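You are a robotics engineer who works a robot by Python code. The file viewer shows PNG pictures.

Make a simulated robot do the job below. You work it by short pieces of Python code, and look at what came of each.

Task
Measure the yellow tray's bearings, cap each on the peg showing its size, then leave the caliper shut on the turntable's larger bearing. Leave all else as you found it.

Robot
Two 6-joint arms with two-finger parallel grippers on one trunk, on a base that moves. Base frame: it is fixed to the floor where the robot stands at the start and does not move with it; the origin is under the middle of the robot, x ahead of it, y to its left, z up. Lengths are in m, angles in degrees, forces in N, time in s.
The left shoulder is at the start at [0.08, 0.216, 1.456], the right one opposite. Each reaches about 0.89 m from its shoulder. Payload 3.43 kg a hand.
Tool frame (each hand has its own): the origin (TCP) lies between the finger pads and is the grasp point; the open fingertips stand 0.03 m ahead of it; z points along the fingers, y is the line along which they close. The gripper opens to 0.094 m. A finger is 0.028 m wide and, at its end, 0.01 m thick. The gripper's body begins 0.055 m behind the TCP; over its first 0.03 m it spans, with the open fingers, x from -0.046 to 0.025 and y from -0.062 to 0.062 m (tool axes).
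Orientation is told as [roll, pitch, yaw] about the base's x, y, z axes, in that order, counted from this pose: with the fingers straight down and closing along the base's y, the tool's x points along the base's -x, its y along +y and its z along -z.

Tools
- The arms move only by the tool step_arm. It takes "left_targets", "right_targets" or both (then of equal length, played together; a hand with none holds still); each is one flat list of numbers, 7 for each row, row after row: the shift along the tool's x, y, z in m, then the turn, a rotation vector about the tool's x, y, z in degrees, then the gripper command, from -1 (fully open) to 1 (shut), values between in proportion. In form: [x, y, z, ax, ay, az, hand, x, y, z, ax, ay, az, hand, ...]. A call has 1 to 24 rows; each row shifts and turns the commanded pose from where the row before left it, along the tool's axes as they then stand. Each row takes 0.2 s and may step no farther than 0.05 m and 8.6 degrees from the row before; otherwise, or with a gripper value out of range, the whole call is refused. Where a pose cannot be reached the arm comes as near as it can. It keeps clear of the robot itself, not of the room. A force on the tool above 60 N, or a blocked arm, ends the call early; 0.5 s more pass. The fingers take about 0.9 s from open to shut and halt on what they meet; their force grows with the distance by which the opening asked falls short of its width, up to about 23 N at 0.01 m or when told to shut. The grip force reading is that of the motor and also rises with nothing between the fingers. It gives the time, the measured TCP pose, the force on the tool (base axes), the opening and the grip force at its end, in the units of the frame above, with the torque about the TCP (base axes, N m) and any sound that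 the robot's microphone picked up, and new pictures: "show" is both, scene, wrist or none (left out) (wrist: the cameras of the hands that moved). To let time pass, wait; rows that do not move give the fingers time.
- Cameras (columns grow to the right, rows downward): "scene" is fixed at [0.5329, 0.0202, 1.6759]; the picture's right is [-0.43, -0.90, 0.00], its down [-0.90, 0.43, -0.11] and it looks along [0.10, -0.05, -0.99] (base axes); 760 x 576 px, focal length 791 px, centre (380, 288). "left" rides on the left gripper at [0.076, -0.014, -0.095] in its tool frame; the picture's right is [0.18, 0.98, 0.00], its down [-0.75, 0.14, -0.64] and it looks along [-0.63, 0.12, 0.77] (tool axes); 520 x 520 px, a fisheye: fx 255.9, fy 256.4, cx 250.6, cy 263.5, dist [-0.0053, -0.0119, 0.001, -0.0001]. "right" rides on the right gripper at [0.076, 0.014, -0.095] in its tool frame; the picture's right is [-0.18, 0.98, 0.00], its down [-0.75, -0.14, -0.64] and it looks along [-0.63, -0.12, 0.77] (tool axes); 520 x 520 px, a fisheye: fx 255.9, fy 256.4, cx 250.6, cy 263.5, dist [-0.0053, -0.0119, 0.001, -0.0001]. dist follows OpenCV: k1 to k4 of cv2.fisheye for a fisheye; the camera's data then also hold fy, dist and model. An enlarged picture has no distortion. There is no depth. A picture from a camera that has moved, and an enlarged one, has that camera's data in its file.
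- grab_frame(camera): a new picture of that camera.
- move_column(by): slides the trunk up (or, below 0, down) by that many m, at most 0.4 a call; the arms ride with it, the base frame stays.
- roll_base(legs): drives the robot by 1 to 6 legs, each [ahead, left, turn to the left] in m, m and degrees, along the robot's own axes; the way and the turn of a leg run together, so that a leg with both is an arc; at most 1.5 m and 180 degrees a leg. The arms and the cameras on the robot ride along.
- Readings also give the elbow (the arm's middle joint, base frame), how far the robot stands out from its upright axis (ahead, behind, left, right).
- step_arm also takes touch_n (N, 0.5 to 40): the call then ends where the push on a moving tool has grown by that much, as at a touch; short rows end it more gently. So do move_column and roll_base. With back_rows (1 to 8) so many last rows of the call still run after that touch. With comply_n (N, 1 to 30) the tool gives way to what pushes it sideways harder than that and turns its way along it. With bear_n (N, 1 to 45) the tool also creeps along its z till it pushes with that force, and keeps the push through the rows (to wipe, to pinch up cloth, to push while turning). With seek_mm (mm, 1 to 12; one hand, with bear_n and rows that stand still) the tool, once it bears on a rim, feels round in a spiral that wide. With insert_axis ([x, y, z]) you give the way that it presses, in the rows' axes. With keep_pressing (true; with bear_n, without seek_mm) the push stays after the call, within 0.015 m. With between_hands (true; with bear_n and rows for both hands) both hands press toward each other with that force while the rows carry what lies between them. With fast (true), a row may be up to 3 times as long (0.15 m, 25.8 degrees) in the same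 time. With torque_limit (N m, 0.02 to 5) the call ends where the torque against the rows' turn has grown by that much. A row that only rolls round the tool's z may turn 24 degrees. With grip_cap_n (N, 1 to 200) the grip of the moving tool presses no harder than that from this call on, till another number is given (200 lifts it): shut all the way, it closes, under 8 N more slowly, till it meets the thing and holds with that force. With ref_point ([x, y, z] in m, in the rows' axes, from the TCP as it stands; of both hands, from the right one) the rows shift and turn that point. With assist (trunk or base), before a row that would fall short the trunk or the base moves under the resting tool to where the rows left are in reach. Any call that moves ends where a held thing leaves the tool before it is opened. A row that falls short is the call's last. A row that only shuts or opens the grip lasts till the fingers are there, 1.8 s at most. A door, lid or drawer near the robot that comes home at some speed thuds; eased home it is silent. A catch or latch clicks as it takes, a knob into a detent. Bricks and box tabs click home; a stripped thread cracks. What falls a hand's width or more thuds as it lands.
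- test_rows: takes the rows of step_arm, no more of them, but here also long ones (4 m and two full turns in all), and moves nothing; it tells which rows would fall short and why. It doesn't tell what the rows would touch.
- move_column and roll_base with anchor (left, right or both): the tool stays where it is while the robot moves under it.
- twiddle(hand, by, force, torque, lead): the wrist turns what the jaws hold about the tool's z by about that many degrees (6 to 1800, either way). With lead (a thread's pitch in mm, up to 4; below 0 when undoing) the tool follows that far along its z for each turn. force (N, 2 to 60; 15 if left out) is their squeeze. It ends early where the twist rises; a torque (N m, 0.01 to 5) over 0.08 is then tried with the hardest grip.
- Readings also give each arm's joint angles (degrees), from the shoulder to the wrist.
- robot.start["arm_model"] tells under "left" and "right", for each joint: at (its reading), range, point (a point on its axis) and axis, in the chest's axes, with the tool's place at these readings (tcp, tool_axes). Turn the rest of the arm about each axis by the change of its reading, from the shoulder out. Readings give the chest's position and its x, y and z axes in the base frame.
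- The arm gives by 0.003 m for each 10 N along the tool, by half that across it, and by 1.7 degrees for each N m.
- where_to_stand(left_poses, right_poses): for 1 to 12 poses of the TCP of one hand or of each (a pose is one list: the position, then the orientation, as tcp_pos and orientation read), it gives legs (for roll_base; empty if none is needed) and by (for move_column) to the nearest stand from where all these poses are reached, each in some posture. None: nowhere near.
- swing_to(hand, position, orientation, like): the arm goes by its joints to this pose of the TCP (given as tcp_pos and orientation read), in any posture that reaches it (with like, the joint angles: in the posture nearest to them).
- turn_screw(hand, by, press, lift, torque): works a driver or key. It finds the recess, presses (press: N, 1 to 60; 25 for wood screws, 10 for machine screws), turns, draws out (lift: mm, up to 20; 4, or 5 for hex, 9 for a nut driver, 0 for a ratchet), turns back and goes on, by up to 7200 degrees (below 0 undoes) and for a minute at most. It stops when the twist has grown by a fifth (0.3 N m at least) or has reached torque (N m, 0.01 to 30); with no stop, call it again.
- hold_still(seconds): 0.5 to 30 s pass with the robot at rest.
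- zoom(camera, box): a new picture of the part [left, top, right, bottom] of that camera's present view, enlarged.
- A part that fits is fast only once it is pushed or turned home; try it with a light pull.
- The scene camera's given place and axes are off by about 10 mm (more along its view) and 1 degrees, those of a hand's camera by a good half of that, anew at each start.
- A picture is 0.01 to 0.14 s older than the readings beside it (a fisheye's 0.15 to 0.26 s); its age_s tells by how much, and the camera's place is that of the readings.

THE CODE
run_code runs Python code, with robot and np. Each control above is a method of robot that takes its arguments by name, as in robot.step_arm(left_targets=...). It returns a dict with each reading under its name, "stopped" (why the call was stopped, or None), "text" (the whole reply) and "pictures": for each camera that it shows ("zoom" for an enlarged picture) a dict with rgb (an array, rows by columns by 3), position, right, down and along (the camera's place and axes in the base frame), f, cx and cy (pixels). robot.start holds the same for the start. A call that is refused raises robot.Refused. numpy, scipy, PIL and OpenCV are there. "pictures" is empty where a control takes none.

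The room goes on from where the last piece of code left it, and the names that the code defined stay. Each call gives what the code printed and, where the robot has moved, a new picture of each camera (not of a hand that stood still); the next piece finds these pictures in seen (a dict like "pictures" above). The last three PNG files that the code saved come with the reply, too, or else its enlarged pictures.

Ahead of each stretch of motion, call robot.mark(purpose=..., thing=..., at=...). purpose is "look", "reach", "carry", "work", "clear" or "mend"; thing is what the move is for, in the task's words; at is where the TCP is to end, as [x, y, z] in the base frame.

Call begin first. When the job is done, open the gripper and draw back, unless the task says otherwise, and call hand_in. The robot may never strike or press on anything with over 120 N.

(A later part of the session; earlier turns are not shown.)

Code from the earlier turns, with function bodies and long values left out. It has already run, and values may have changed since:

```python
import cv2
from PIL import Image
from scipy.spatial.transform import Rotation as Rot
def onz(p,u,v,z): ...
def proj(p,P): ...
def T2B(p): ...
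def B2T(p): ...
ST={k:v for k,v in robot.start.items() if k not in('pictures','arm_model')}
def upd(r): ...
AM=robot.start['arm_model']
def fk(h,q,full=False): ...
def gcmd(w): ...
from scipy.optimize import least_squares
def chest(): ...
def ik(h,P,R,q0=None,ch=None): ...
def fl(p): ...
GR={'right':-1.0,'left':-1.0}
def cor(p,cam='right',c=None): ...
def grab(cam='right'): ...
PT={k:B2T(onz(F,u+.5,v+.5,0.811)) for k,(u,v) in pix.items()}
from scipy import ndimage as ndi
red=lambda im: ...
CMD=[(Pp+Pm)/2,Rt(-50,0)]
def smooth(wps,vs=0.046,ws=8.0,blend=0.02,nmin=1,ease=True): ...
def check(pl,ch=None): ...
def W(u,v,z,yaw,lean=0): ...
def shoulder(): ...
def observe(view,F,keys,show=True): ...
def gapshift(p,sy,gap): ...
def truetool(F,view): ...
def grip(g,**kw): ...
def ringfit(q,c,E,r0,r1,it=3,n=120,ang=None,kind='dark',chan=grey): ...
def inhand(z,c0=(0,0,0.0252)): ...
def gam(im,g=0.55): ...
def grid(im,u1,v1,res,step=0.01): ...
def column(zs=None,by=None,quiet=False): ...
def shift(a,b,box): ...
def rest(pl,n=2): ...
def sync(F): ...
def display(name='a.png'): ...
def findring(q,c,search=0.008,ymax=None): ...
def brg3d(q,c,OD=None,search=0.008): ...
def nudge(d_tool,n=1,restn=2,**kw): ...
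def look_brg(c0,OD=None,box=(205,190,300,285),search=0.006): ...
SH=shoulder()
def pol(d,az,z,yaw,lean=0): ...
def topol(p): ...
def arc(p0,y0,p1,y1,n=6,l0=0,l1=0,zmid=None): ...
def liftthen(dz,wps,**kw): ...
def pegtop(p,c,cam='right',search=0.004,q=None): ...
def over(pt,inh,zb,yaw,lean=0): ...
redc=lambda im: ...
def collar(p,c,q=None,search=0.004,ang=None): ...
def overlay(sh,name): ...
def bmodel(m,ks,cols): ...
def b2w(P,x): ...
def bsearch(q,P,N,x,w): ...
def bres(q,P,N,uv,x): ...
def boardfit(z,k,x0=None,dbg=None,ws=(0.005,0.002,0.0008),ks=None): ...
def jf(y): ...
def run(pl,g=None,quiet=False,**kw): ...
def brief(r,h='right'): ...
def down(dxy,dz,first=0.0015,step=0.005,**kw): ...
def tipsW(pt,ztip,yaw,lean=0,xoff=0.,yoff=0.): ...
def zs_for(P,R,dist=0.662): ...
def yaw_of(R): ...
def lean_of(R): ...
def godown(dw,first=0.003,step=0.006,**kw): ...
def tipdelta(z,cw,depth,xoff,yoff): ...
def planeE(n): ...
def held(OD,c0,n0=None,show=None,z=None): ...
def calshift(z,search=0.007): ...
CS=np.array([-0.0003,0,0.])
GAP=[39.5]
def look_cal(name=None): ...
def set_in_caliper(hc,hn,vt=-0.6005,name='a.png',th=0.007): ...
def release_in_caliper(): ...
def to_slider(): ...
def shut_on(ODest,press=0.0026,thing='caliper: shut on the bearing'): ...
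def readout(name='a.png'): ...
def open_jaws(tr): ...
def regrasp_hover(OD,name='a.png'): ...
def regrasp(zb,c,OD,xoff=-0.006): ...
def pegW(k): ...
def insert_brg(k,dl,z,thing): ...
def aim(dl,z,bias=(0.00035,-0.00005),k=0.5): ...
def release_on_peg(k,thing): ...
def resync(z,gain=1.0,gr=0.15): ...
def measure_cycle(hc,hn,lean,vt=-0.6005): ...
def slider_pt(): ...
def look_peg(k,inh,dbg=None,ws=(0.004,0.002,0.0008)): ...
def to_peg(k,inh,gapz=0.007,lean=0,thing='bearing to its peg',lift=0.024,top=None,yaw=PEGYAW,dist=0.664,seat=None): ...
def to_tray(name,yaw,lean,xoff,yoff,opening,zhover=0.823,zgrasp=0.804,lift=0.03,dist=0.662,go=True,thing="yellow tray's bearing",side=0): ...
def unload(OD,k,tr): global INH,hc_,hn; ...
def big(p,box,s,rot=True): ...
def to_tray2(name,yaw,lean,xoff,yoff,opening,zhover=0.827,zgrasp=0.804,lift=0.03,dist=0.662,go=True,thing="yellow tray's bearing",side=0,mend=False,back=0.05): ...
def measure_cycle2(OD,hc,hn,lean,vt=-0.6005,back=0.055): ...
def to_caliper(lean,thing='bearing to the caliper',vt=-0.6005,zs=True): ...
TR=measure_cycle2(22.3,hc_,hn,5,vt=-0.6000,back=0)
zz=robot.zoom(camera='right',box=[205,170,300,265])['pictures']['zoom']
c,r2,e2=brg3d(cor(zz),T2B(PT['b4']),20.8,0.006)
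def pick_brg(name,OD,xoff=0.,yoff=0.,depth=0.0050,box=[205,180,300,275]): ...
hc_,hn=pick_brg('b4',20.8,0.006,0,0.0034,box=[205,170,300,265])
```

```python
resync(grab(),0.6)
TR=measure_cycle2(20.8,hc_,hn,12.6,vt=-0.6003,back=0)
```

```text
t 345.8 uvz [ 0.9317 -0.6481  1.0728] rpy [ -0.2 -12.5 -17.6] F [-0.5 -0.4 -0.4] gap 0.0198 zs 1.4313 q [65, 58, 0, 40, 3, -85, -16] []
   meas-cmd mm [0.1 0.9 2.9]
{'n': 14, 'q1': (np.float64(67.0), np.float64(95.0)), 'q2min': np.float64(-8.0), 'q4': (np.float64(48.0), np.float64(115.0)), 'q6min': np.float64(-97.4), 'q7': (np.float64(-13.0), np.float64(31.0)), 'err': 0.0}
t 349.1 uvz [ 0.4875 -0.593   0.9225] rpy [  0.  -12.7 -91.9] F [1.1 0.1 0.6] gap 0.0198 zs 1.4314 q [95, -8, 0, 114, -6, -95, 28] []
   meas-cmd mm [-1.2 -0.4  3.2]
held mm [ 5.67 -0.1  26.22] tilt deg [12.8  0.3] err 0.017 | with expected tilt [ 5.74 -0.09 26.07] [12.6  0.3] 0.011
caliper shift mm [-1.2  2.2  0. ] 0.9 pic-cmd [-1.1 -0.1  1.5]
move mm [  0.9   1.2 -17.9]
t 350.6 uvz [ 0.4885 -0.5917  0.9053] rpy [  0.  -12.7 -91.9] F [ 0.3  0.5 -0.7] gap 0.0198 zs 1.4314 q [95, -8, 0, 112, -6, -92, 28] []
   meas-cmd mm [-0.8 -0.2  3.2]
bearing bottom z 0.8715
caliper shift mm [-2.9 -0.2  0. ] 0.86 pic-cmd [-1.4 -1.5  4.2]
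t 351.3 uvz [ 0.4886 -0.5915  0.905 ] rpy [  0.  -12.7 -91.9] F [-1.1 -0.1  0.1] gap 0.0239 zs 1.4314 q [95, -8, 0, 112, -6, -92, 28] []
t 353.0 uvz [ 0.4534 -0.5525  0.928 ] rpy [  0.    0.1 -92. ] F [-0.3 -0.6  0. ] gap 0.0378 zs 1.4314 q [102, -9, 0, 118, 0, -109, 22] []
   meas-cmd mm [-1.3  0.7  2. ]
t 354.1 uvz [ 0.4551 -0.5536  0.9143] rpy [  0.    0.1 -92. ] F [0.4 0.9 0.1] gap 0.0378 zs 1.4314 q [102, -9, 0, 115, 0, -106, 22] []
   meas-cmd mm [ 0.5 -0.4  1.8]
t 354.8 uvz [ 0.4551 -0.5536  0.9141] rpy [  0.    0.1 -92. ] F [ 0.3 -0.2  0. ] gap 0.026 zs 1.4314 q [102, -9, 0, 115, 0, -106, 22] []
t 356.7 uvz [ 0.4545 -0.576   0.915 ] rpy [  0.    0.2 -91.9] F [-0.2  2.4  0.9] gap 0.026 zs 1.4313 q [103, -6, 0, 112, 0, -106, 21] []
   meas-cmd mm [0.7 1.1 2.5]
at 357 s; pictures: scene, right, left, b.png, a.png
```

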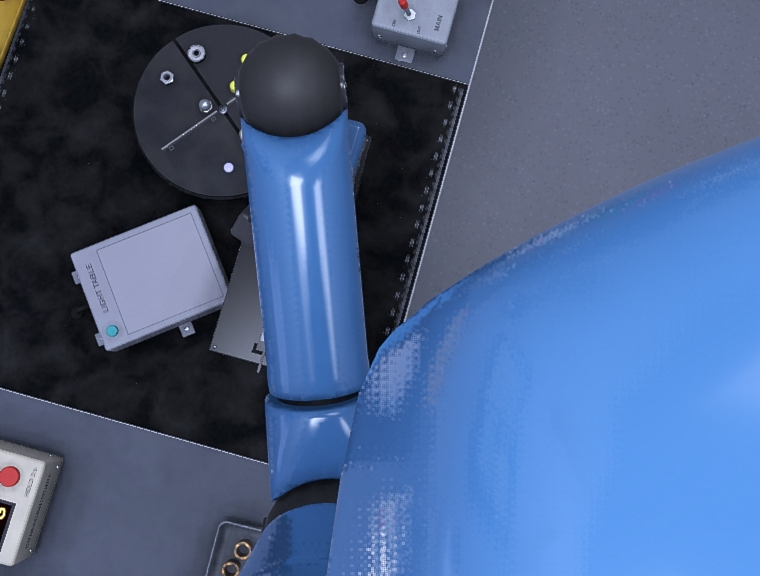

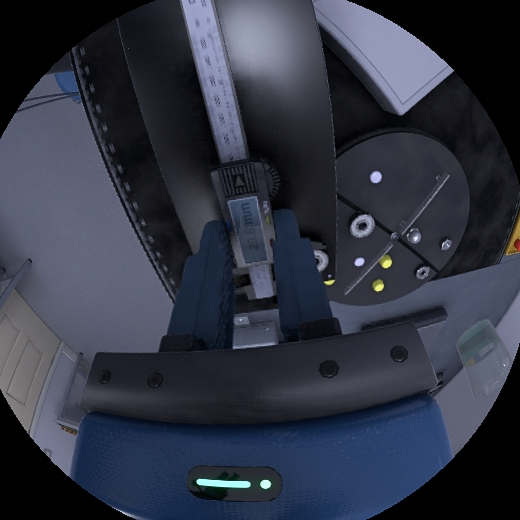

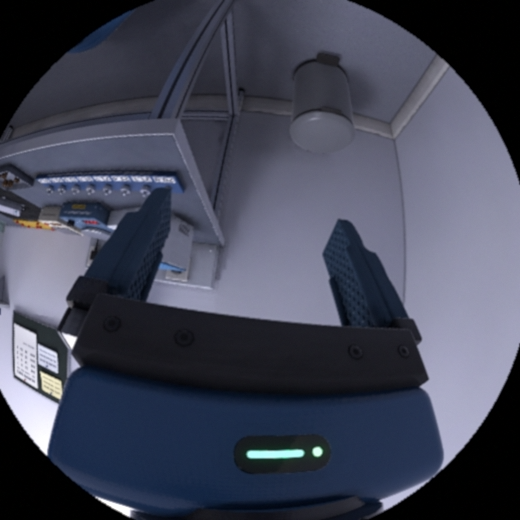

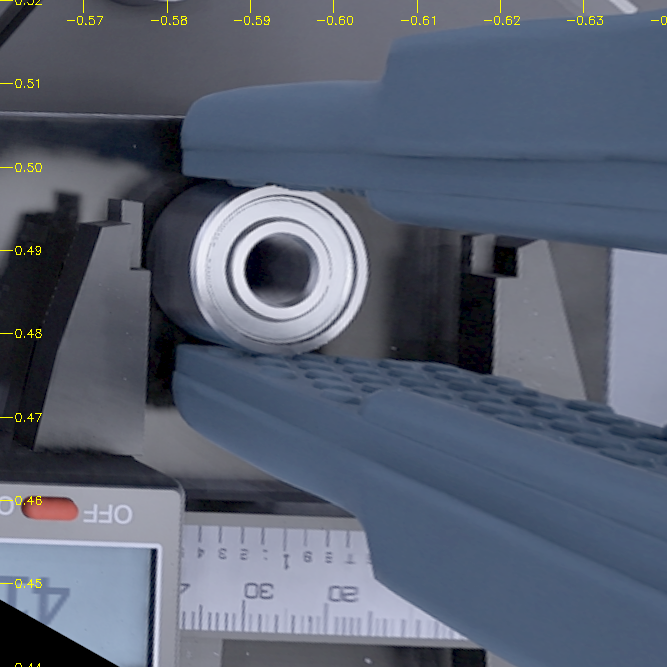

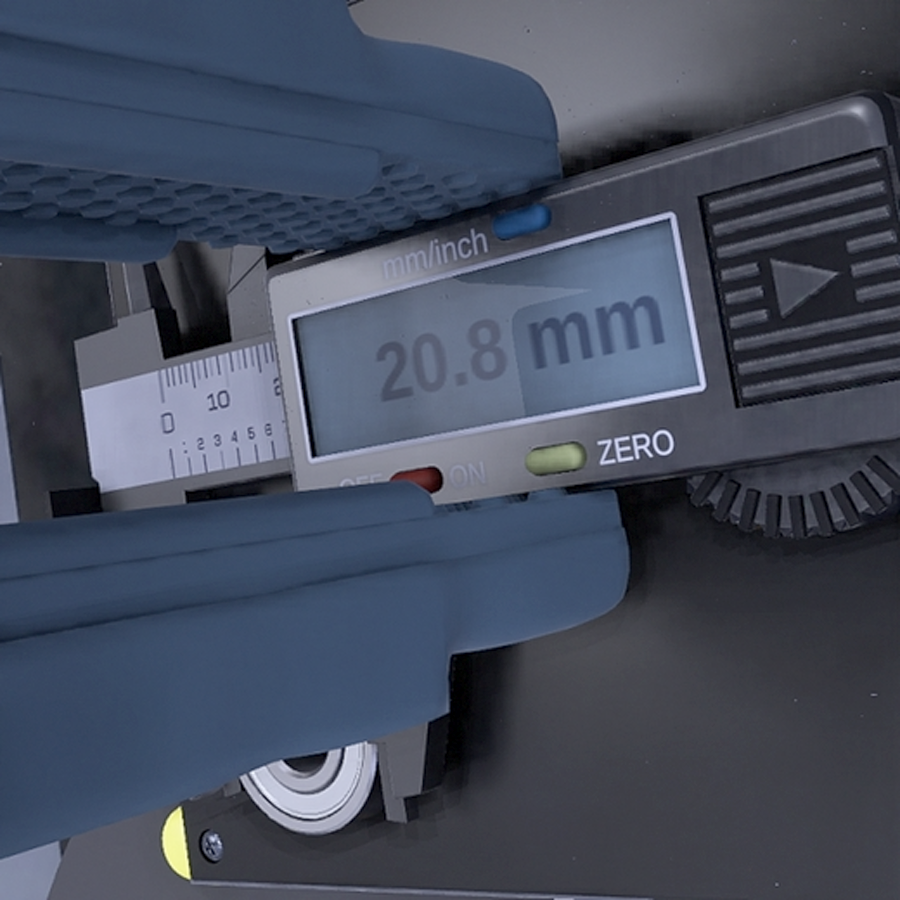

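```python
CS[:]=[-0.0010,0.0016,0]
dl2=unload(20.8,7,TR+0.0005)
```

```text
t 357.8 uvz [ 0.456 -0.552  0.915] rpy [  0.    0.  -91.7] F [-0.7  0.6  0. ] gap 0.026 zs 1.431 q [101, -9, 0, 115, 0, -106, 22] []
   meas-cmd mm [1.3 0.7 2.5]
t 358.8 uvz [ 0.456  -0.552   0.9147] rpy [  0.1   0.1 -92.4] F [-0.2  0.5  0.1] gap 0.0331 zs 1.431 q [101, -9, 0, 116, 0, -106, 23] []
t 360.8 uvz [ 0.4858 -0.6016  0.9203] rpy [  0.1   0.  -92.4] F [0.2 0.4 0.1] gap 0.0256 zs 1.431 q [99, 0, 0, 107, 0, -107, 25] []
   meas-cmd mm [-1.9 -0.6  2.3]
caliper shift mm [-0.1  1.3  0. ] 0.91 pic-cmd [-0.6 -1.5  1.7]
bearing [ 0.4873 -0.608   0.8767] groove 8.821 0.001 from beam 27.0 from jaw 9.7
move mm [  0.5  -0.3 -18.2]
t 362.4 uvz [ 0.4902 -0.6019  0.9021] rpy [  0.1   0.  -92.4] F [-0.7 -0.2  0.6] gap 0.0256 zs 1.431 q [99, 0, 0, 104, 0, -104, 25] []
   meas-cmd mm [ 2.3 -0.3  1.7]
t 363.2 uvz [ 0.4901 -0.6019  0.9019] rpy [  0.   -0.1 -91.8] F [-0.4 -0.3  0.1] gap 0.0199 zs 1.431 q [99, 0, 0, 104, 0, -104, 25] []
held mm [-6.34 -0.07 24.13] tilt deg [0.1 0.2] err 0.018 | with expected tilt [-6.34 -0.07 24.12] [-0. -0.] 0.006
{'n': 28, 'q1': (np.float64(-44.0), np.float64(99.0)), 'q2min': np.float64(-0.0), 'q4': (np.float64(47.0), np.float64(108.0)), 'q6min': np.float64(-108.0), 'q7': (np.float64(-12.0), np.float64(25.0)), 'err': 0.0} column -0.067
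t 370.6 uvz [0.4928 0.2908 0.9423] rpy [ 0.2 -0.1 87.8] F [ 0.3 -0.3 -0.5] gap 0.0199 zs 1.431 q [-44, 42, 0, 48, 0, -90, -12] []
   meas-cmd mm [-0.1 -1.7  3.4]
t 371.9 uvz [0.4929 0.2928 0.8758] rpy [ 0.2 -0.1 87.7] F [-0.2 -0.3 -0.5] gap 0.0199 zs 1.3657 q [-44, 42, 0, 48, 0, -90, -12] []
   meas-cmd mm [0.  0.4 2.2]
peg-held mm [-0.32 -0.68  9.92] fit 0.1 218 board shift [ 0.2  0.7 -0.4] [ 0.11  0.06 -0.1 ] pic-cmd [-0.2  0.3 -1. ]
aim mm [-0.83 -0.56] e [-0.3  0.1 -1.5]
t 374.3 uvz [0.4954 0.2922 0.8516] rpy [-0.2 -0.3 87.7] F [0.5 3.7 0.7] gap 0.0199 zs 1.3657 q [-44, 43, 0, 42, 0, -84, -12] []
   meas-cmd mm [ 1.9 -1.   2.8]
peg-held mm [  0.38   0.02 -13.86] fit 0.08 167 board shift [ 1.6 -0.3 -1.7] [ 0.03  0.02 -0.11] pic-cmd [ 0.9 -1.  -0.7]
at 375 s; pictures: scene, right, left, d.png, b.png, a.png
```

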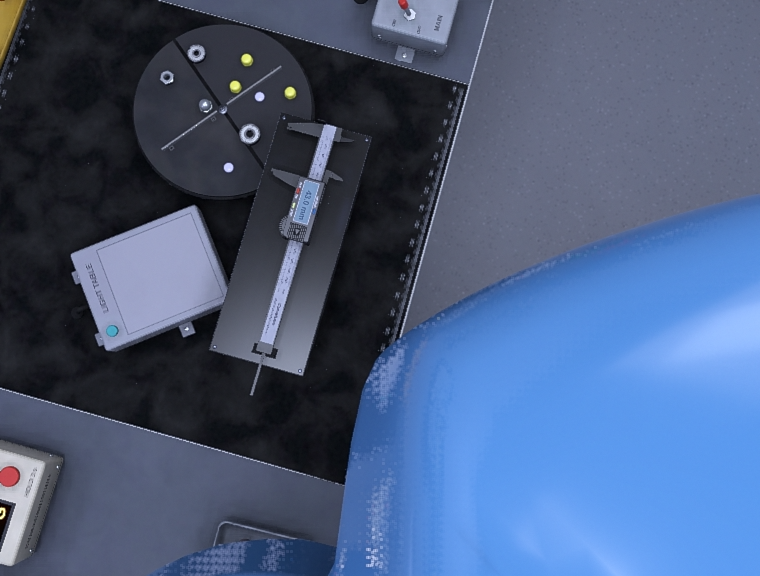

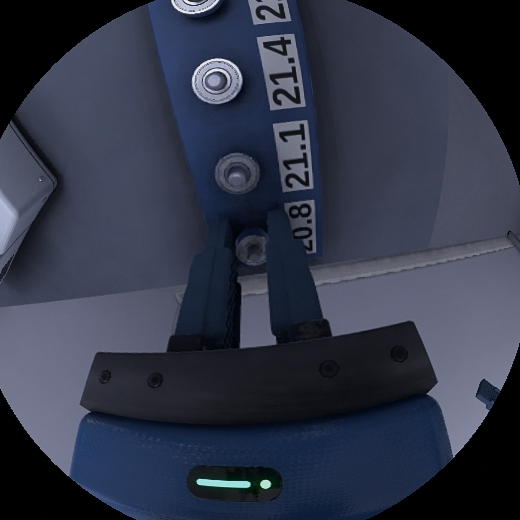

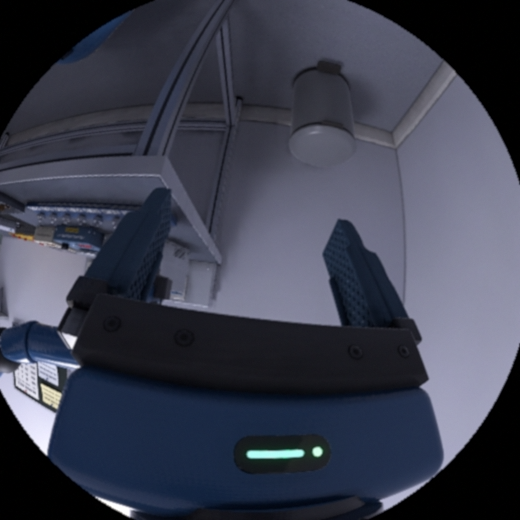

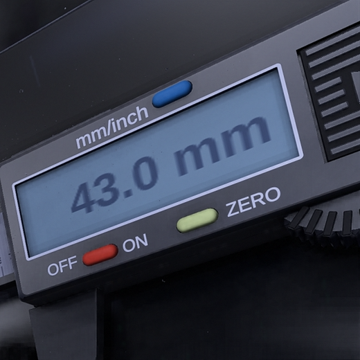

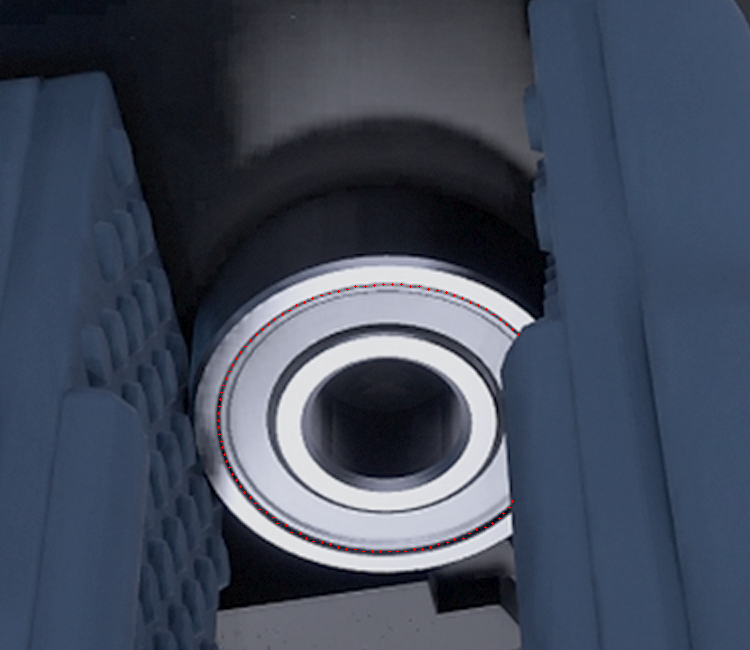

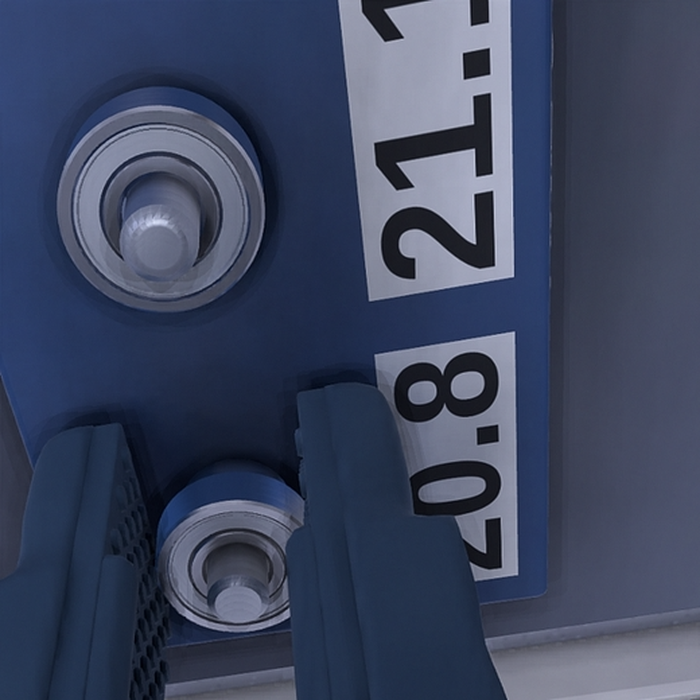

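```python
GAP[0]=43.0
c0,A0=chest()
def chz(zs): return (np.array([c0[0],c0[1],zs]),A0)
def qat(P,R,zs,q0=None):
    d,az=topol(B2T(P))
    q0=np.array([32-az,30,0,70,0,-95,0.]) if q0 is None else q0
    return ik('right',P,R,q0=q0,ch=chz(zs))
caps=['c6','c4','c5','c7','c1','c8','c2','c3']
for n in caps:
    d,az=topol(PT[n]); out=[]
    for lam in (0,5,10,14,18,22):
        P,R=over(PT[n],[0.005,0,0.03],0.807,az,lam); out.append(round(zs_for(P,R,0.665),3))
    print(n,PT[n].round(4),round(d,3),round(az),out)
for k in range(8):
    out=[]
    for lam in (0,5,10,14,18,22):
        P,R=over(pegW(k),[0.005,0,0.03],0.862,min(87.7,topol(pegW(k))[1]+12),lam); best=None
        for zs in np.arange(1.16,1.44,0.01):
            q,e=qat(P,R,zs)
            if e<1 and q[5]>-112 and q[3]<135: best=(round(zs,2),int(q[3]),int(q[1])); break
        out.append(best)
    print(k,round(topol(pegW(k))[0],3),out)
print(AM['right']['range'])
```

```text
c6 [ 0.857 -0.517  0.814] 0.559 -25 [np.float64(1.395), np.float64(1.425), np.float64(1.451), np.float64(1.467), np.float64(1.481), np.float64(1.492)]
c4 [ 0.919 -0.462  0.814] 0.596 -18 [np.float64(1.327), np.float64(1.366), np.float64(1.398), np.float64(1.419), np.float64(1.436), np.float64(1.45)]
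c5 [ 0.95  -0.495  0.814] 0.636 -20 [np.float64(1.219), np.float64(1.281), np.float64(1.326), np.float64(1.354), np.float64(1.378), np.float64(1.397)]
c7 [ 0.93  -0.58   0.814] 0.652 -28 [np.float64(1.145), np.float64(1.234), np.float64(1.29), np.float64(1.323), np.float64(1.35), np.float64(1.372)]
c1 [ 0.8565 -0.712   0.814 ] 0.665 -41 [np.float64(1.042), np.float64(1.183), np.float64(1.254), np.float64(1.293), np.float64(1.324), np.float64(1.349)]
c8 [ 0.932 -0.611  0.814] 0.669 -30 [np.float64(1.042), np.float64(1.167), np.float64(1.244), np.float64(1.285), np.float64(1.317), np.float64(1.343)]
c2 [ 0.9   -0.715  0.814] 0.701 -39 [np.float64(1.042), np.float64(1.042), np.float64(1.055), np.float64(1.183), np.float64(1.236), np.float64(1.274)]
c3 [ 0.9345 -0.697   0.814 ] 0.717 -36 [np.float64(1.042), np.float64(1.042), np.float64(1.039), np.float64(1.036), np.float64(1.175), np.float64(1.228)]
0 0.292 [(np.float64(1.38), 119, -8), (np.float64(1.35), 126, -9), (np.float64(1.33), 131, -11), (np.float64(1.32), 134, -13), (np.float64(1.34), 133, -18), (np.float64(1.34), 134, -21)]
1 0.334 [(np.float64(1.38), 112, -1), (np.float64(1.35), 119, -3), (np.float64(1.33), 125, -5), (np.float64(1.31), 130, -6), (np.float64(1.29), 134, -7), (np.float64(1.3), 134, -11)]
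2 0.376 [(np.float64(1.37), 106, 5), (np.float64(1.35), 112, 3), (np.float64(1.32), 119, 2), (np.float64(1.3), 124, 0), (np.float64(1.28), 128, 0), (np.float64(1.26), 132, 0)]
3 0.419 [(np.float64(1.36), 99, 12), (np.float64(1.34), 105, 10), (np.float64(1.32), 111, 8), (np.float64(1.29), 117, 8), (np.float64(1.27), 122, 7), (np.float64(1.25), 126, 6)]
4 0.462 [(np.float64(1.35), 91, 19), (np.float64(1.32), 99, 17), (np.float64(1.3), 105, 15), (np.float64(1.28), 110, 14), (np.float64(1.26), 114, 14), (np.float64(1.24), 118, 13)]
5 0.506 [(np.float64(1.32), 83, 27), (np.float64(1.3), 91, 25), (np.float64(1.28), 97, 23), (np.float64(1.26), 102, 22), (np.float64(1.24), 107, 21), (np.float64(1.22), 111, 20)]
6 0.55 [(np.float64(1.29), 74, 36), (np.float64(1.27), 82, 33), (np.float64(1.25), 89, 31), (np.float64(1.23), 94, 30), (np.float64(1.21), 99, 29), (np.float64(1.19), 103, 29)]
7 0.594 [(np.float64(1.24), 64, 46), (np.float64(1.23), 72, 43), (np.float64(1.21), 80, 41), (np.float64(1.19), 85, 40), (np.float64(1.18), 89, 38), (np.float64(1.16), 94, 37)]
[[-107.0, 107.0], [-66.0, 124.0], [0.0, 0.0], [2.0, 147.0], [-164.0, 164.0], [-115.0, 115.0], [-172.0, 172.0]]
at 375 s; pictures: none, as the robot has not moved
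```

```python
def elbowW(q,ch=None):
    c,A=ch if ch is not None else chest()
    m=AM['right']; p=np.array(m['point'][3],float)
    for j in (2,1,0):
        a=np.array(m['axis'][j],float); o=np.array(m['point'][j],float)
        p=o+Rot.from_rotvec(a/np.linalg.norm(a)*np.radians(q[j]-m['at'][j])).apply(p-o)
    return B2T(c+A@p)
print(elbowW(ST['right_joint angles']),B2T(ST['right_elbow']))
TIP=np.array([0,0,0.03])
def tipof(P,R): return B2T(P+R@TIP)
def tpose(t,yaw,lean): return over(t,TIP,t[2],yaw,lean)
def tarc(t0,y0,l0,t1,y1,l1,n,zmid=None):
    d0,a0=topol(t0); d1,a1=topol(t1); out=[]
    for s in np.arange(1,n+1)/n:
        d=d0+(d1-d0)*s; a=np.radians(a0+(a1-a0)*s); z=t0[2]+(t1[2]-t0[2])*s
        if zmid is not None and s<1: z=max(z,zmid)
        out.append([np.array([SH[0]+d*np.cos(a),SH[1]+d*np.sin(a),z]),y0+(y1-y0)*s,l0+(l1-l0)*s])
    return out
def ease_wrist(ws,l0,q6=-108):
    """more outward lean at the way points where the wrist would come near its end"""
    q=np.array(ST['right_joint angles'],float); L=[l0]
    for i,(t,y,l) in enumerate(ws):
        if i<len(ws)-1:
            while l<45:
                q,e=ik('right',*tpose(t,y,l),q0=q)
                if e<1 and q[5]>q6: break
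                l+=1.5
        L.append(l)
    L=np.array(L,float); T=np.array([tipof(*CMD)]+[w[0] for w in ws]); s=np.r_[0,np.cumsum(np.linalg.norm(np.diff(T,axis=0),axis=1))]
    for it in range(200):
        for i in range(1,len(L)-1): L[i]=max(L[i],L[i-1]+(L[i+1]-L[i-1])*(s[i]-s[i-1])/(s[i+1]-s[i-1]))
    return [tpose(t,y,l) for (t,y,_),l in zip(ws,L[1:])]
def report(pl,verbose=False):
    q=np.array(ST['right_joint angles'],float); Q=[];E=[];EL=[]
    for P,R in pl:
        q,e=ik('right',P,R,q0=q); Q.append(q);E.append(e);EL.append(elbowW(q))
        if verbose: print(tipof(P,R).round(3),round(yaw_of(R)),round(lean_of(R)),q.round().astype(int),'elbow',EL[-1].round(2))
    Q=np.array(Q); wr=np.array([B2T(P-R[:,2]*0.205) for P,R in pl]); m=wr[:,1]>-0.35
    o=dict(n=len(pl),err=round(max(E),1),q6=round(Q[:,5].min(),1),q4=round(Q[:,3].max()),elbow=round(min(e[2] for e in EL),3),wrist_u=round(wr[m][:,0].max(),3) if m.any() else 0,lean=round(max(lean_of(R) for P,R in pl)))
    o['ok']=bool(o['err']<1 and o['q6']>-113.3 and o['elbow']>0.925 and o['wrist_u']<0.80 and o['q4']<138)
    print(o); return o
ZT=0.893; TG=np.array([0.555,0.035,ZT]); TV=np.array([0.775,-0.37,ZT])
def plan_to_cap(name,yaw,lean,xoff,ztip,lift=0.016):
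    t0=tipof(*CMD); y0=yaw_of(CMD[1]); l0=lean_of(CMD[1]); Pe,Re=over(PT[name],[xoff,0,0.03],ztip,yaw,lean); t1=tipof(Pe,Re)
    ta=t0+[0,0,lift]; ws=[]; ya,la=y0,l0
    if t0[1]>0.1:
        ya=min(y0,62); la=l0+(lean-l0)*0.25; ws+=[[ta+(TG-ta)*[0.5,0.5,0.7],0.5*(y0+ya),0.5*(l0+la)],[TG.copy(),ya,la]]; ta=TG
    else: ta=ta+[0,0,0.02]
    yv=yaw+(ya-yaw)*0.2; lv=lean+(la-lean)*0.2
    d,az=topol(t1); tb_=B2T(pol(d-0.02,az+1,max(t1[2]+0.02,0.85),0)[0]); tv=TV.copy(); tv[2]=max(ZT,ZT+0.3*(tb_[2]-ZT))
    ws+=tarc(ta,ya,la,tv,yv,lv,6,zmid=None if t0[1]>0.1 else ZT-0.008)+tarc(tv,yv,lv,tb_,yaw,lean,3)
    for w in ws[-3:-1]:
        if w[0][0]<0.82: w[0][2]=max(w[0][2],0.88)
    wp=ease_wrist(ws,l0)
    pl=liftthen(lift,wp,blend=0.015,ws=8.3)
    Pb=pl[-1][0]
    return pl+[(Pb+(Pe-Pb)*0.7,Re),(Pe,Re)]
pl=plan_to_cap('c6',-8,4,0.005,0.828)
report(pl,True)
```

```text
code114:8: RuntimeWarning: invalid value encountered in divide
  p=o+Rot.from_rotvec(a/np.linalg.norm(a)*np.radians(q[j]-m['at'][j])).apply(p-o)
[nan nan nan] [ 0.4179 -0.0125  1.127 ]
[0.493 0.293 0.825] 88 0 [-44  43   0  42   0 -85 -12] elbow [nan nan nan]
[0.493 0.293 0.835] 88 0 [-44  42   0  45   0 -87 -12] elbow [nan nan nan]
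[0.499 0.268 0.843] 85 1 [-43  35   0  59   0 -93 -10] elbow [nan nan nan]
[0.509 0.226 0.856] 81 3 [-41  27   0  76   0 -99  -9] elbow [nan nan nan]
[0.519 0.184 0.869] 77 5 [ -38   20    0   89    1 -104   -7] elbow [nan nan nan]
[0.53  0.141 0.879] 73 7 [ -35   13    0  100    1 -106   -6] elbow [nan nan nan]
[0.54  0.098 0.884] 68 9 [ -31    7    0  109    1 -107   -5] elbow [nan nan nan]
[0.55  0.054 0.89 ] 64 11 [ -27    1    0  117    1 -107   -5] elbow [nan nan nan]
[0.578 0.021 0.893] 59 12 [ -20   -1    0  120    1 -107   -6] elbow [nan nan nan]
[ 0.617 -0.003  0.893] 53 12 [ -13    0    0  119    2 -107   -8] elbow [nan nan nan]
[ 0.652 -0.034  0.893] 48 12 [  -6    1    0  118    2 -107   -9] elbow [nan nan nan]
[ 0.684 -0.067  0.893] 42 12 [   1    2    0  116    2 -107  -10] elbow [nan nan nan]
[ 0.711 -0.105  0.893] 37 11 [   8    3    0  115    3 -107  -12] elbow [nan nan nan]
[ 0.734 -0.145  0.893] 31 11 [  14    4    0  114    3 -107  -13] elbow [nan nan nan]
[ 0.752 -0.188  0.893] 26 11 [  21    5    0  113    3 -107  -14] elbow [nan nan nan]
[ 0.764 -0.232  0.893] 21 11 [  28    6    0  112    3 -107  -15] elbow [nan nan nan]
[ 0.773 -0.278  0.893] 16 11 [  34    7    0  110    3 -107  -17] elbow [nan nan nan]
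[ 0.775 -0.324  0.893] 11 10 [  40    8    0  109    3 -108  -18] elbow [nan nan nan]
[ 0.777 -0.37   0.892] 6 9 [  46   10    0  107    3 -108  -19] elbow [nan nan nan]
[ 0.801 -0.407  0.881] 2 8 [  49   15    0   98    3 -105  -18] elbow [nan nan nan]
[ 0.823 -0.444  0.867] -2 6 [  52   21    0   87    2 -102  -18] elbow [nan nan nan]
[ 0.841 -0.484  0.855] -6 5 [ 55  27   0  76   1 -98 -17] elbow [nan nan nan]
[ 0.848 -0.501  0.85 ] -8 4 [ 57  29   0  70   1 -96 -17] elbow [nan nan nan]
[ 0.858 -0.513  0.835] -8 4 [ 57  32   0  63   1 -91 -17] elbow [nan nan nan]
[ 0.862 -0.518  0.828] -8 4 [ 58  33   0  60   1 -89 -18] elbow [nan nan nan]
{'n': 25, 'err': 0.0, 'q6': np.float64(-107.7), 'q4': 120, 'elbow': np.float64(nan), 'wrist_u': np.float64(0.735), 'lean': 12, 'ok': False}
at 375 s; pictures: none, as the robot has not moved
```

```python
def elbowW(q,ch=None):
    c,A=ch if ch is not None else chest()
    return B2T(c+A@fk('right',q,True)[2][3])
print(elbowW(ST['right_joint angles']),B2T(ST['right_elbow']))
ZT=0.897; TG[2]=ZT; TV[2]=ZT
def runlong(pl,gs=None,tail=4,**kw):
    gs=[GR['right']]*len(pl) if gs is None else list(gs)
    if len(pl)>24:
        if len(pl)-2<=24: cuts=[2]
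        elif len(pl)-tail<=24: cuts=[len(pl)-tail]
        else: cuts=[2,len(pl)-max(tail,len(pl)-26)]
    else: cuts=[]
    a=0
    for b in cuts+[len(pl)]:
        r=run(pl[a:b],gs[a:b],quiet=b<len(pl),**kw); a=b
        if r['stopped']: brief(r); raise Exception('stopped')
    return r
def to_cap(name,yaw,lean,xoff,opening=0.0215,ztip=0.827):
    pl=plan_to_cap(name,yaw,lean,xoff,ztip); o=report(pl); assert o['ok']
    robot.mark(purpose='reach',thing='red cap',at=fl(over(PT[name],[xoff,0,0.03],0.808,yaw,lean)[0]))
    runlong(pl,[GR['right']]*3+[gcmd(opening)]*(len(pl)-3)); upd(robot.hold_still(seconds=0.5))
release_on_peg(7,'20.8 mm bearing on its peg')
resync(grab(),0.6)
to_cap('c6',-8,4,0.005)
zz=robot.zoom(camera='right',box=[205,165,292,252])['pictures']['zoom']
Image.fromarray(zz['rgb']).resize((1040,1040),Image.BICUBIC).save('a.png')
```

```text
[ 0.4175 -0.0111  1.125 ] [ 0.4179 -0.0125  1.127 ]
t 376.1 uvz [0.4955 0.2915 0.8519] rpy [-0.2 -0.3 87.7] F [ 0.1  0.2 -0.2] gap 0.0268 zs 1.3656 q [-44, 43, 0, 42, 0, -84, -12] []
{'n': 25, 'err': 0.0, 'q6': np.float64(-107.1), 'q4': 121, 'elbow': np.float64(1.002), 'wrist_u': np.float64(0.729), 'lean': 13, 'ok': True}
t 381.9 uvz [ 0.8601 -0.5164  0.8591] rpy [ 0.1 -3.9 -7.6] F [ 0.6 -0.2  0. ] gap 0.0221 zs 1.3656 q [58, 33, 0, 60, 1, -90, -18] []
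   meas-cmd mm [0.2 1.  1.8]
at 382 s; pictures: scene, right, a.png
```

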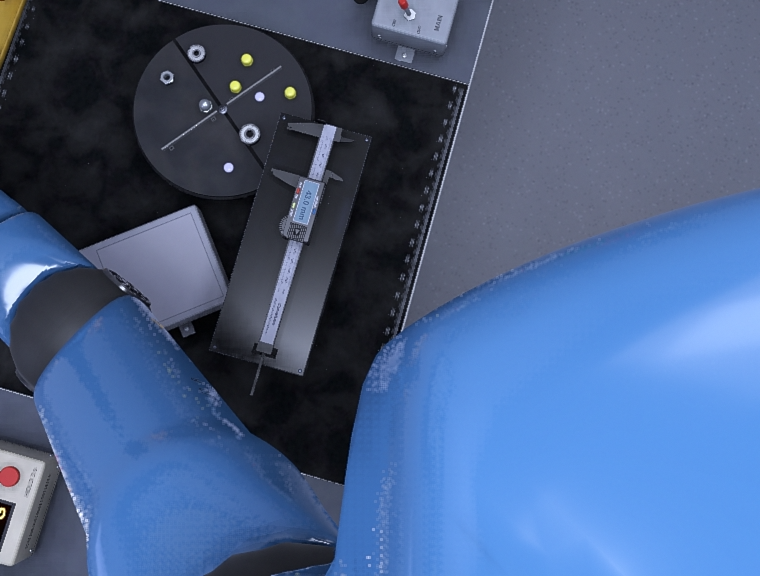

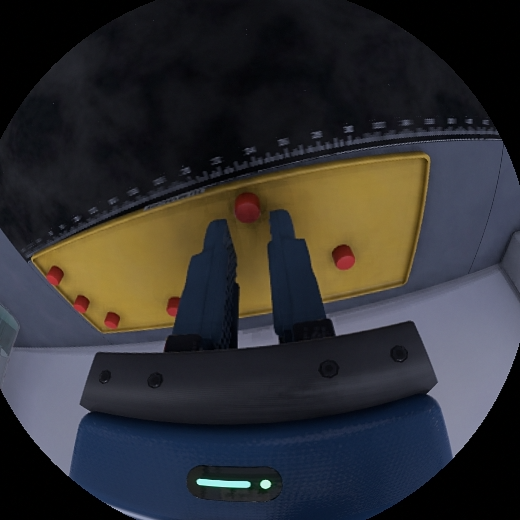

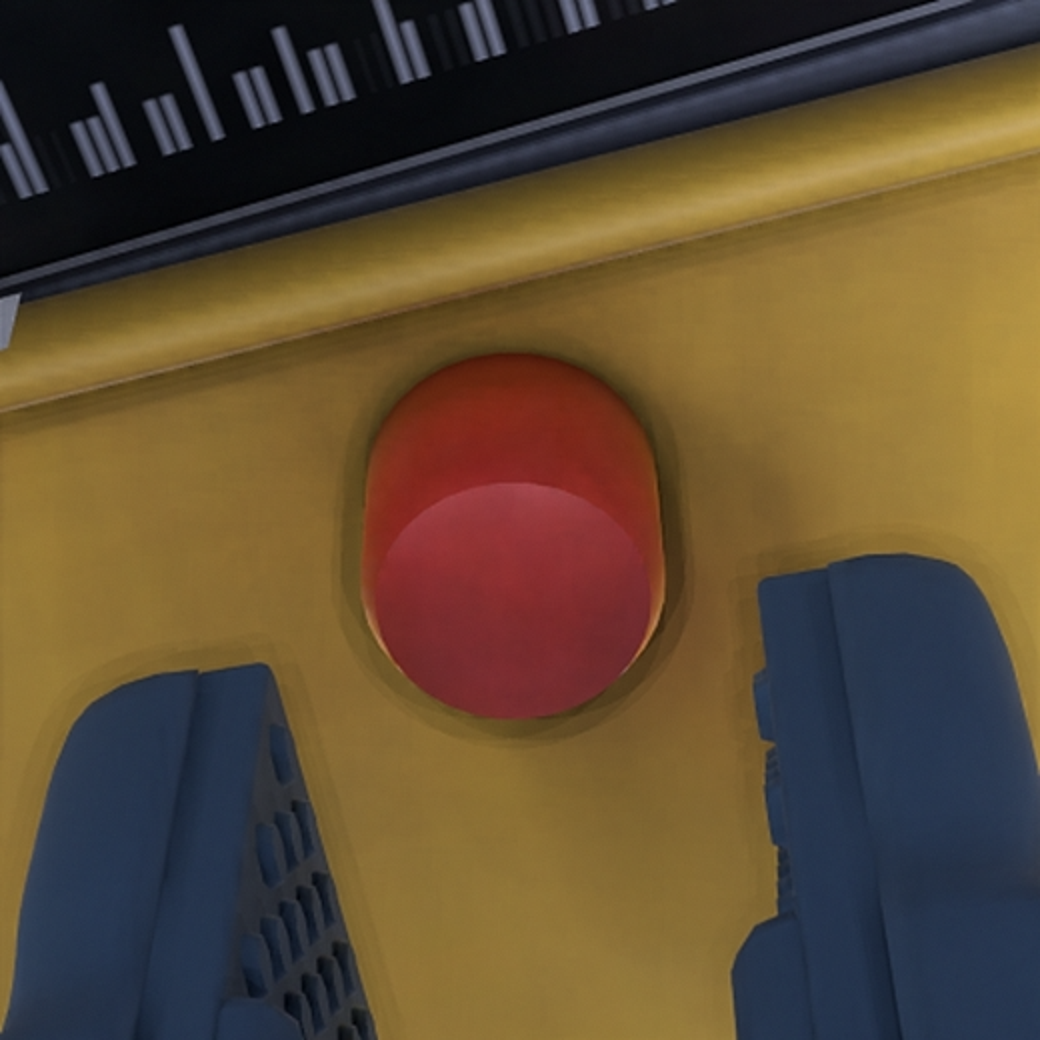

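```python
CAPM=dict(R=0.0075,rt=0.0067,h=0.012)
def cap_pts(q,c,n,m):
    """n: unit axis pointing from the top face to the open end. returns model points, outward directions, kinds"""
    v=q['position']-c; e1=v-n*(v@n); e1/=np.linalg.norm(e1); e2=np.cross(n,e1)
    def circ(a): a=np.radians(a); return np.cos(a)[:,None]*e1+np.sin(a)[:,None]*e2
    A=circ(np.arange(-72,72.1,3)); B=circ(np.arange(142,218.1,3)); C=circ(np.arange(-66,66.1,3))
    return np.vstack([A,B,C]),np.r_[np.zeros(len(A),int),np.ones(len(B),int),np.full(len(C),2)]
def cap_xyz(D,kind,c,n,m):
    D=D-np.outer(D@n,n); D=D/np.linalg.norm(D,axis=1)[:,None]
    return c+np.where((kind==2)[:,None],D*m['R']+n*m['h'],D*m['rt']),np.cross(n,D)
def capfit(q,c,n,m=None,free=False,tilt=0.0,ws=(22,9,4,2.5),dbg=None,use=(0,1,2)):
    m=dict(m or CAPM); c=np.array(c,float); n0=np.array(n,float)/np.linalg.norm(n); E=planeE(n0) if abs(n0[1])<0.9 else None
    im=cv2.GaussianBlur(q['rgb'].astype(np.float32),(0,0),0.8)+6; L=np.log(im); ch=np.stack([L[...,1]-L[...,0],L[...,2]-L[...,0]],-1)
    y=np.r_[c*1000,0,0,m['rt']*1000,m['h']*1000]; y0=y.copy()
    def un(y):
        nn=n0+E@np.radians(y[3:5]); return y[:3]/1000,nn/np.linalg.norm(nn),dict(m,rt=y[5]/1000,h=y[6]/1000)
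    for w in ws:
        c,nn,mm=un(y); D,kind=cap_pts(q,c,nn,mm)
        def geo(y):
            c,nn,mm=un(y); X,T=cap_xyz(D,kind,c,nn,mm); a=proj(q,X); t=proj(q,X+T*1e-4)-a; t/=np.linalg.norm(t,axis=1)[:,None]
            N=np.stack([t[:,1],-t[:,0]],1); ctr=np.where((kind==2)[:,None],proj(q,c+nn*mm['h']),proj(q,c)); N*=np.sign(((a-ctr)*N).sum(1))[:,None]
            return a,N
        a,N=geo(y); s=np.arange(-w-6,w+6.01,0.25); uv=a[:,None]+N[:,None]*s[None,:,None]
        I=cv2.remap(ch,(uv[...,0]-.5).astype(np.float32),(uv[...,1]-.5).astype(np.float32),cv2.INTER_LINEAR)
        g=ndi.gaussian_filter1d(I,3,axis=1,order=1)
        sc=np.where((kind==0)[:,None],-g[...,1],g[...,0]); sc[:,np.abs(s)>w]=-1; k=sc.argmax(1); i=np.arange(len(a))
        inn=I[i,k-20]; out=I[i,k+20]
        ok=(inn[:,0]<-0.45)&(np.abs(s[k])<w-0.3)&np.isin(kind,use)
        ok&=np.where(kind==0,out[:,0]<-0.45,out[:,0]>-0.45)
        for kk in (0,1,2):
            if (ok&(kind==kk)).any(): ok&=~((kind==kk)&(sc[i,k]<0.35*np.median(sc[i,k][ok&(kind==kk)])))
        obs=uv[i,k]
        def f(y):
            a,N=geo(y); return np.r_[((obs-a)*N).sum(1)[ok]/0.4,y[3]/max(tilt,1e-3),y[4]/(max(tilt,1e-3)*0.3),(y[5:]-y0[5:])/(1 if free else 1e-4)]
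        sol=least_squares(f,y,loss='soft_l1' if w>10 else 'cauchy',f_scale=max(1,w/3)); y=sol.x
    c,nn,mm=un(y); e=float(np.median(np.abs(sol.fun[:-4]))*0.4)
    if dbg:
        o=cv2.resize(q['rgb'],(1040,1040),interpolation=cv2.INTER_CUBIC); o=gam(o,0.8); a,N=geo(y)
        for p_,k_ in zip(a,ok): cv2.circle(o,(int(p_[0]*2),int(p_[1]*2)),2,(0,255,0) if k_ else (0,0,255),-1)
        cx,cy=(a.mean(0)*2).astype(int); Image.fromarray(o).crop((cx-300,cy-300,cx+300,cy+300)).save(dbg)
    return c,nn,mm,e,[int((ok&(kind==kk)).sum()) for kk in (0,1,2)]
def cap_seed(q,c):
    """move the guess sideways so that it falls on the nearest red patch"""
    im=q['rgb'].astype(np.float32)+6; M=(im[...,1]/im[...,0]<0.55).astype(np.uint8); nl,lab,st,cen=cv2.connectedComponentsWithStats(M)
    mid=c-np.array([0,0,0.006]); p=proj(q,mid); j=[i for i in range(1,nl) if st[i,4]>3000]; j=min(j,key=lambda i:np.hypot(*(cen[i]-p)))
    return onz(q,cen[j][0]+.5,cen[j][1]+.5,mid[2])+np.array([0,0,0.006])
q=cor(zz); c=cap_seed(q,T2B(PT['c6'])); print(B2T(c))
c,nn,mm,e,cnt=capfit(q,c,[0,0,-1],free=True,dbg='a.png'); print(B2T(c),nn,mm,e,cnt)
```

```text
[ 0.8569 -0.5173  0.814 ]
[ 0.8511 -0.5154  0.8243] [-0.  0. -1.] {'R': 0.0075, 'rt': np.float64(0.0067543775605138365), 'h': np.float64(0.011072334325727838)} 0.03658141729252491 [47, 26, 45]
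at 382 s; pictures: a.png
```

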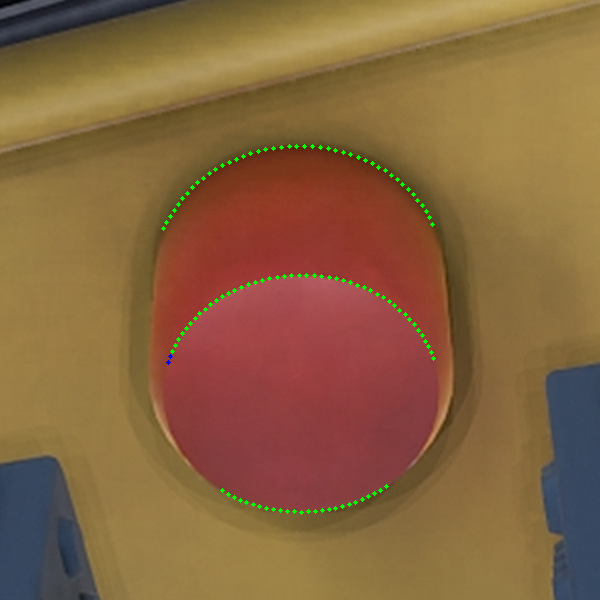

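```python
CAPM=dict(R=0.008,rt=0.0072,h=0.012)
c=cap_seed(q,T2B(PT['c6']))
c,nn,mm,e,cnt=capfit(q,c,[0,0,-1],free=True); print(B2T(c),mm,e,cnt)
c,nn,mm,e,cnt=capfit(q,c,[0,0,-1]); print(B2T(c),mm,e,cnt)
ZH1=zz; CW1=c.copy()
resync(zz,0.6); dw=tipdelta(zz,c,0.0062,0.005,0); print('move mm',(B2T(dw)*1000).round(1))
r=godown(dw,touch_n=4); assert not r['stopped']
r=grip(1); upd(robot.hold_still(seconds=0.5))
zi=robot.zoom(camera='right',box=[207,185,294,272])['pictures']['zoom']
Image.fromarray(zi['rgb']).resize((1040,1040),Image.BICUBIC).save('a.png')
```

```text
[ 0.8561 -0.517   0.8162] {'R': 0.008, 'rt': np.float64(0.007214542168501808), 'h': np.float64(0.011851080567230233)} 0.042489502730165316 [47, 26, 45]
[ 0.8562 -0.5171  0.8159] {'R': 0.008, 'rt': np.float64(0.007200004967421048), 'h': np.float64(0.011999998750121844)} 0.23292312011332392 [47, 26, 45]
move mm [ -1.3  -1.  -20.1]
t 383.7 uvz [ 0.8575 -0.518   0.837 ] rpy [ 0.1 -3.9 -7.6] F [-0.7 -0.5 -0.1] gap 0.0221 zs 1.3657 q [58, 33, 0, 56, 1, -86, -18] []
   meas-cmd mm [-1.3 -0.2 -1.4]
t 384.5 uvz [ 0.8576 -0.5178  0.8368] rpy [ 0.  -3.8 -8.1] F [ 0.3 -0.2 -0.1] gap 0.0151 zs 1.3656 q [58, 33, 0, 56, 1, -86, -18] []
at 385 s; pictures: scene, right, a.png
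```

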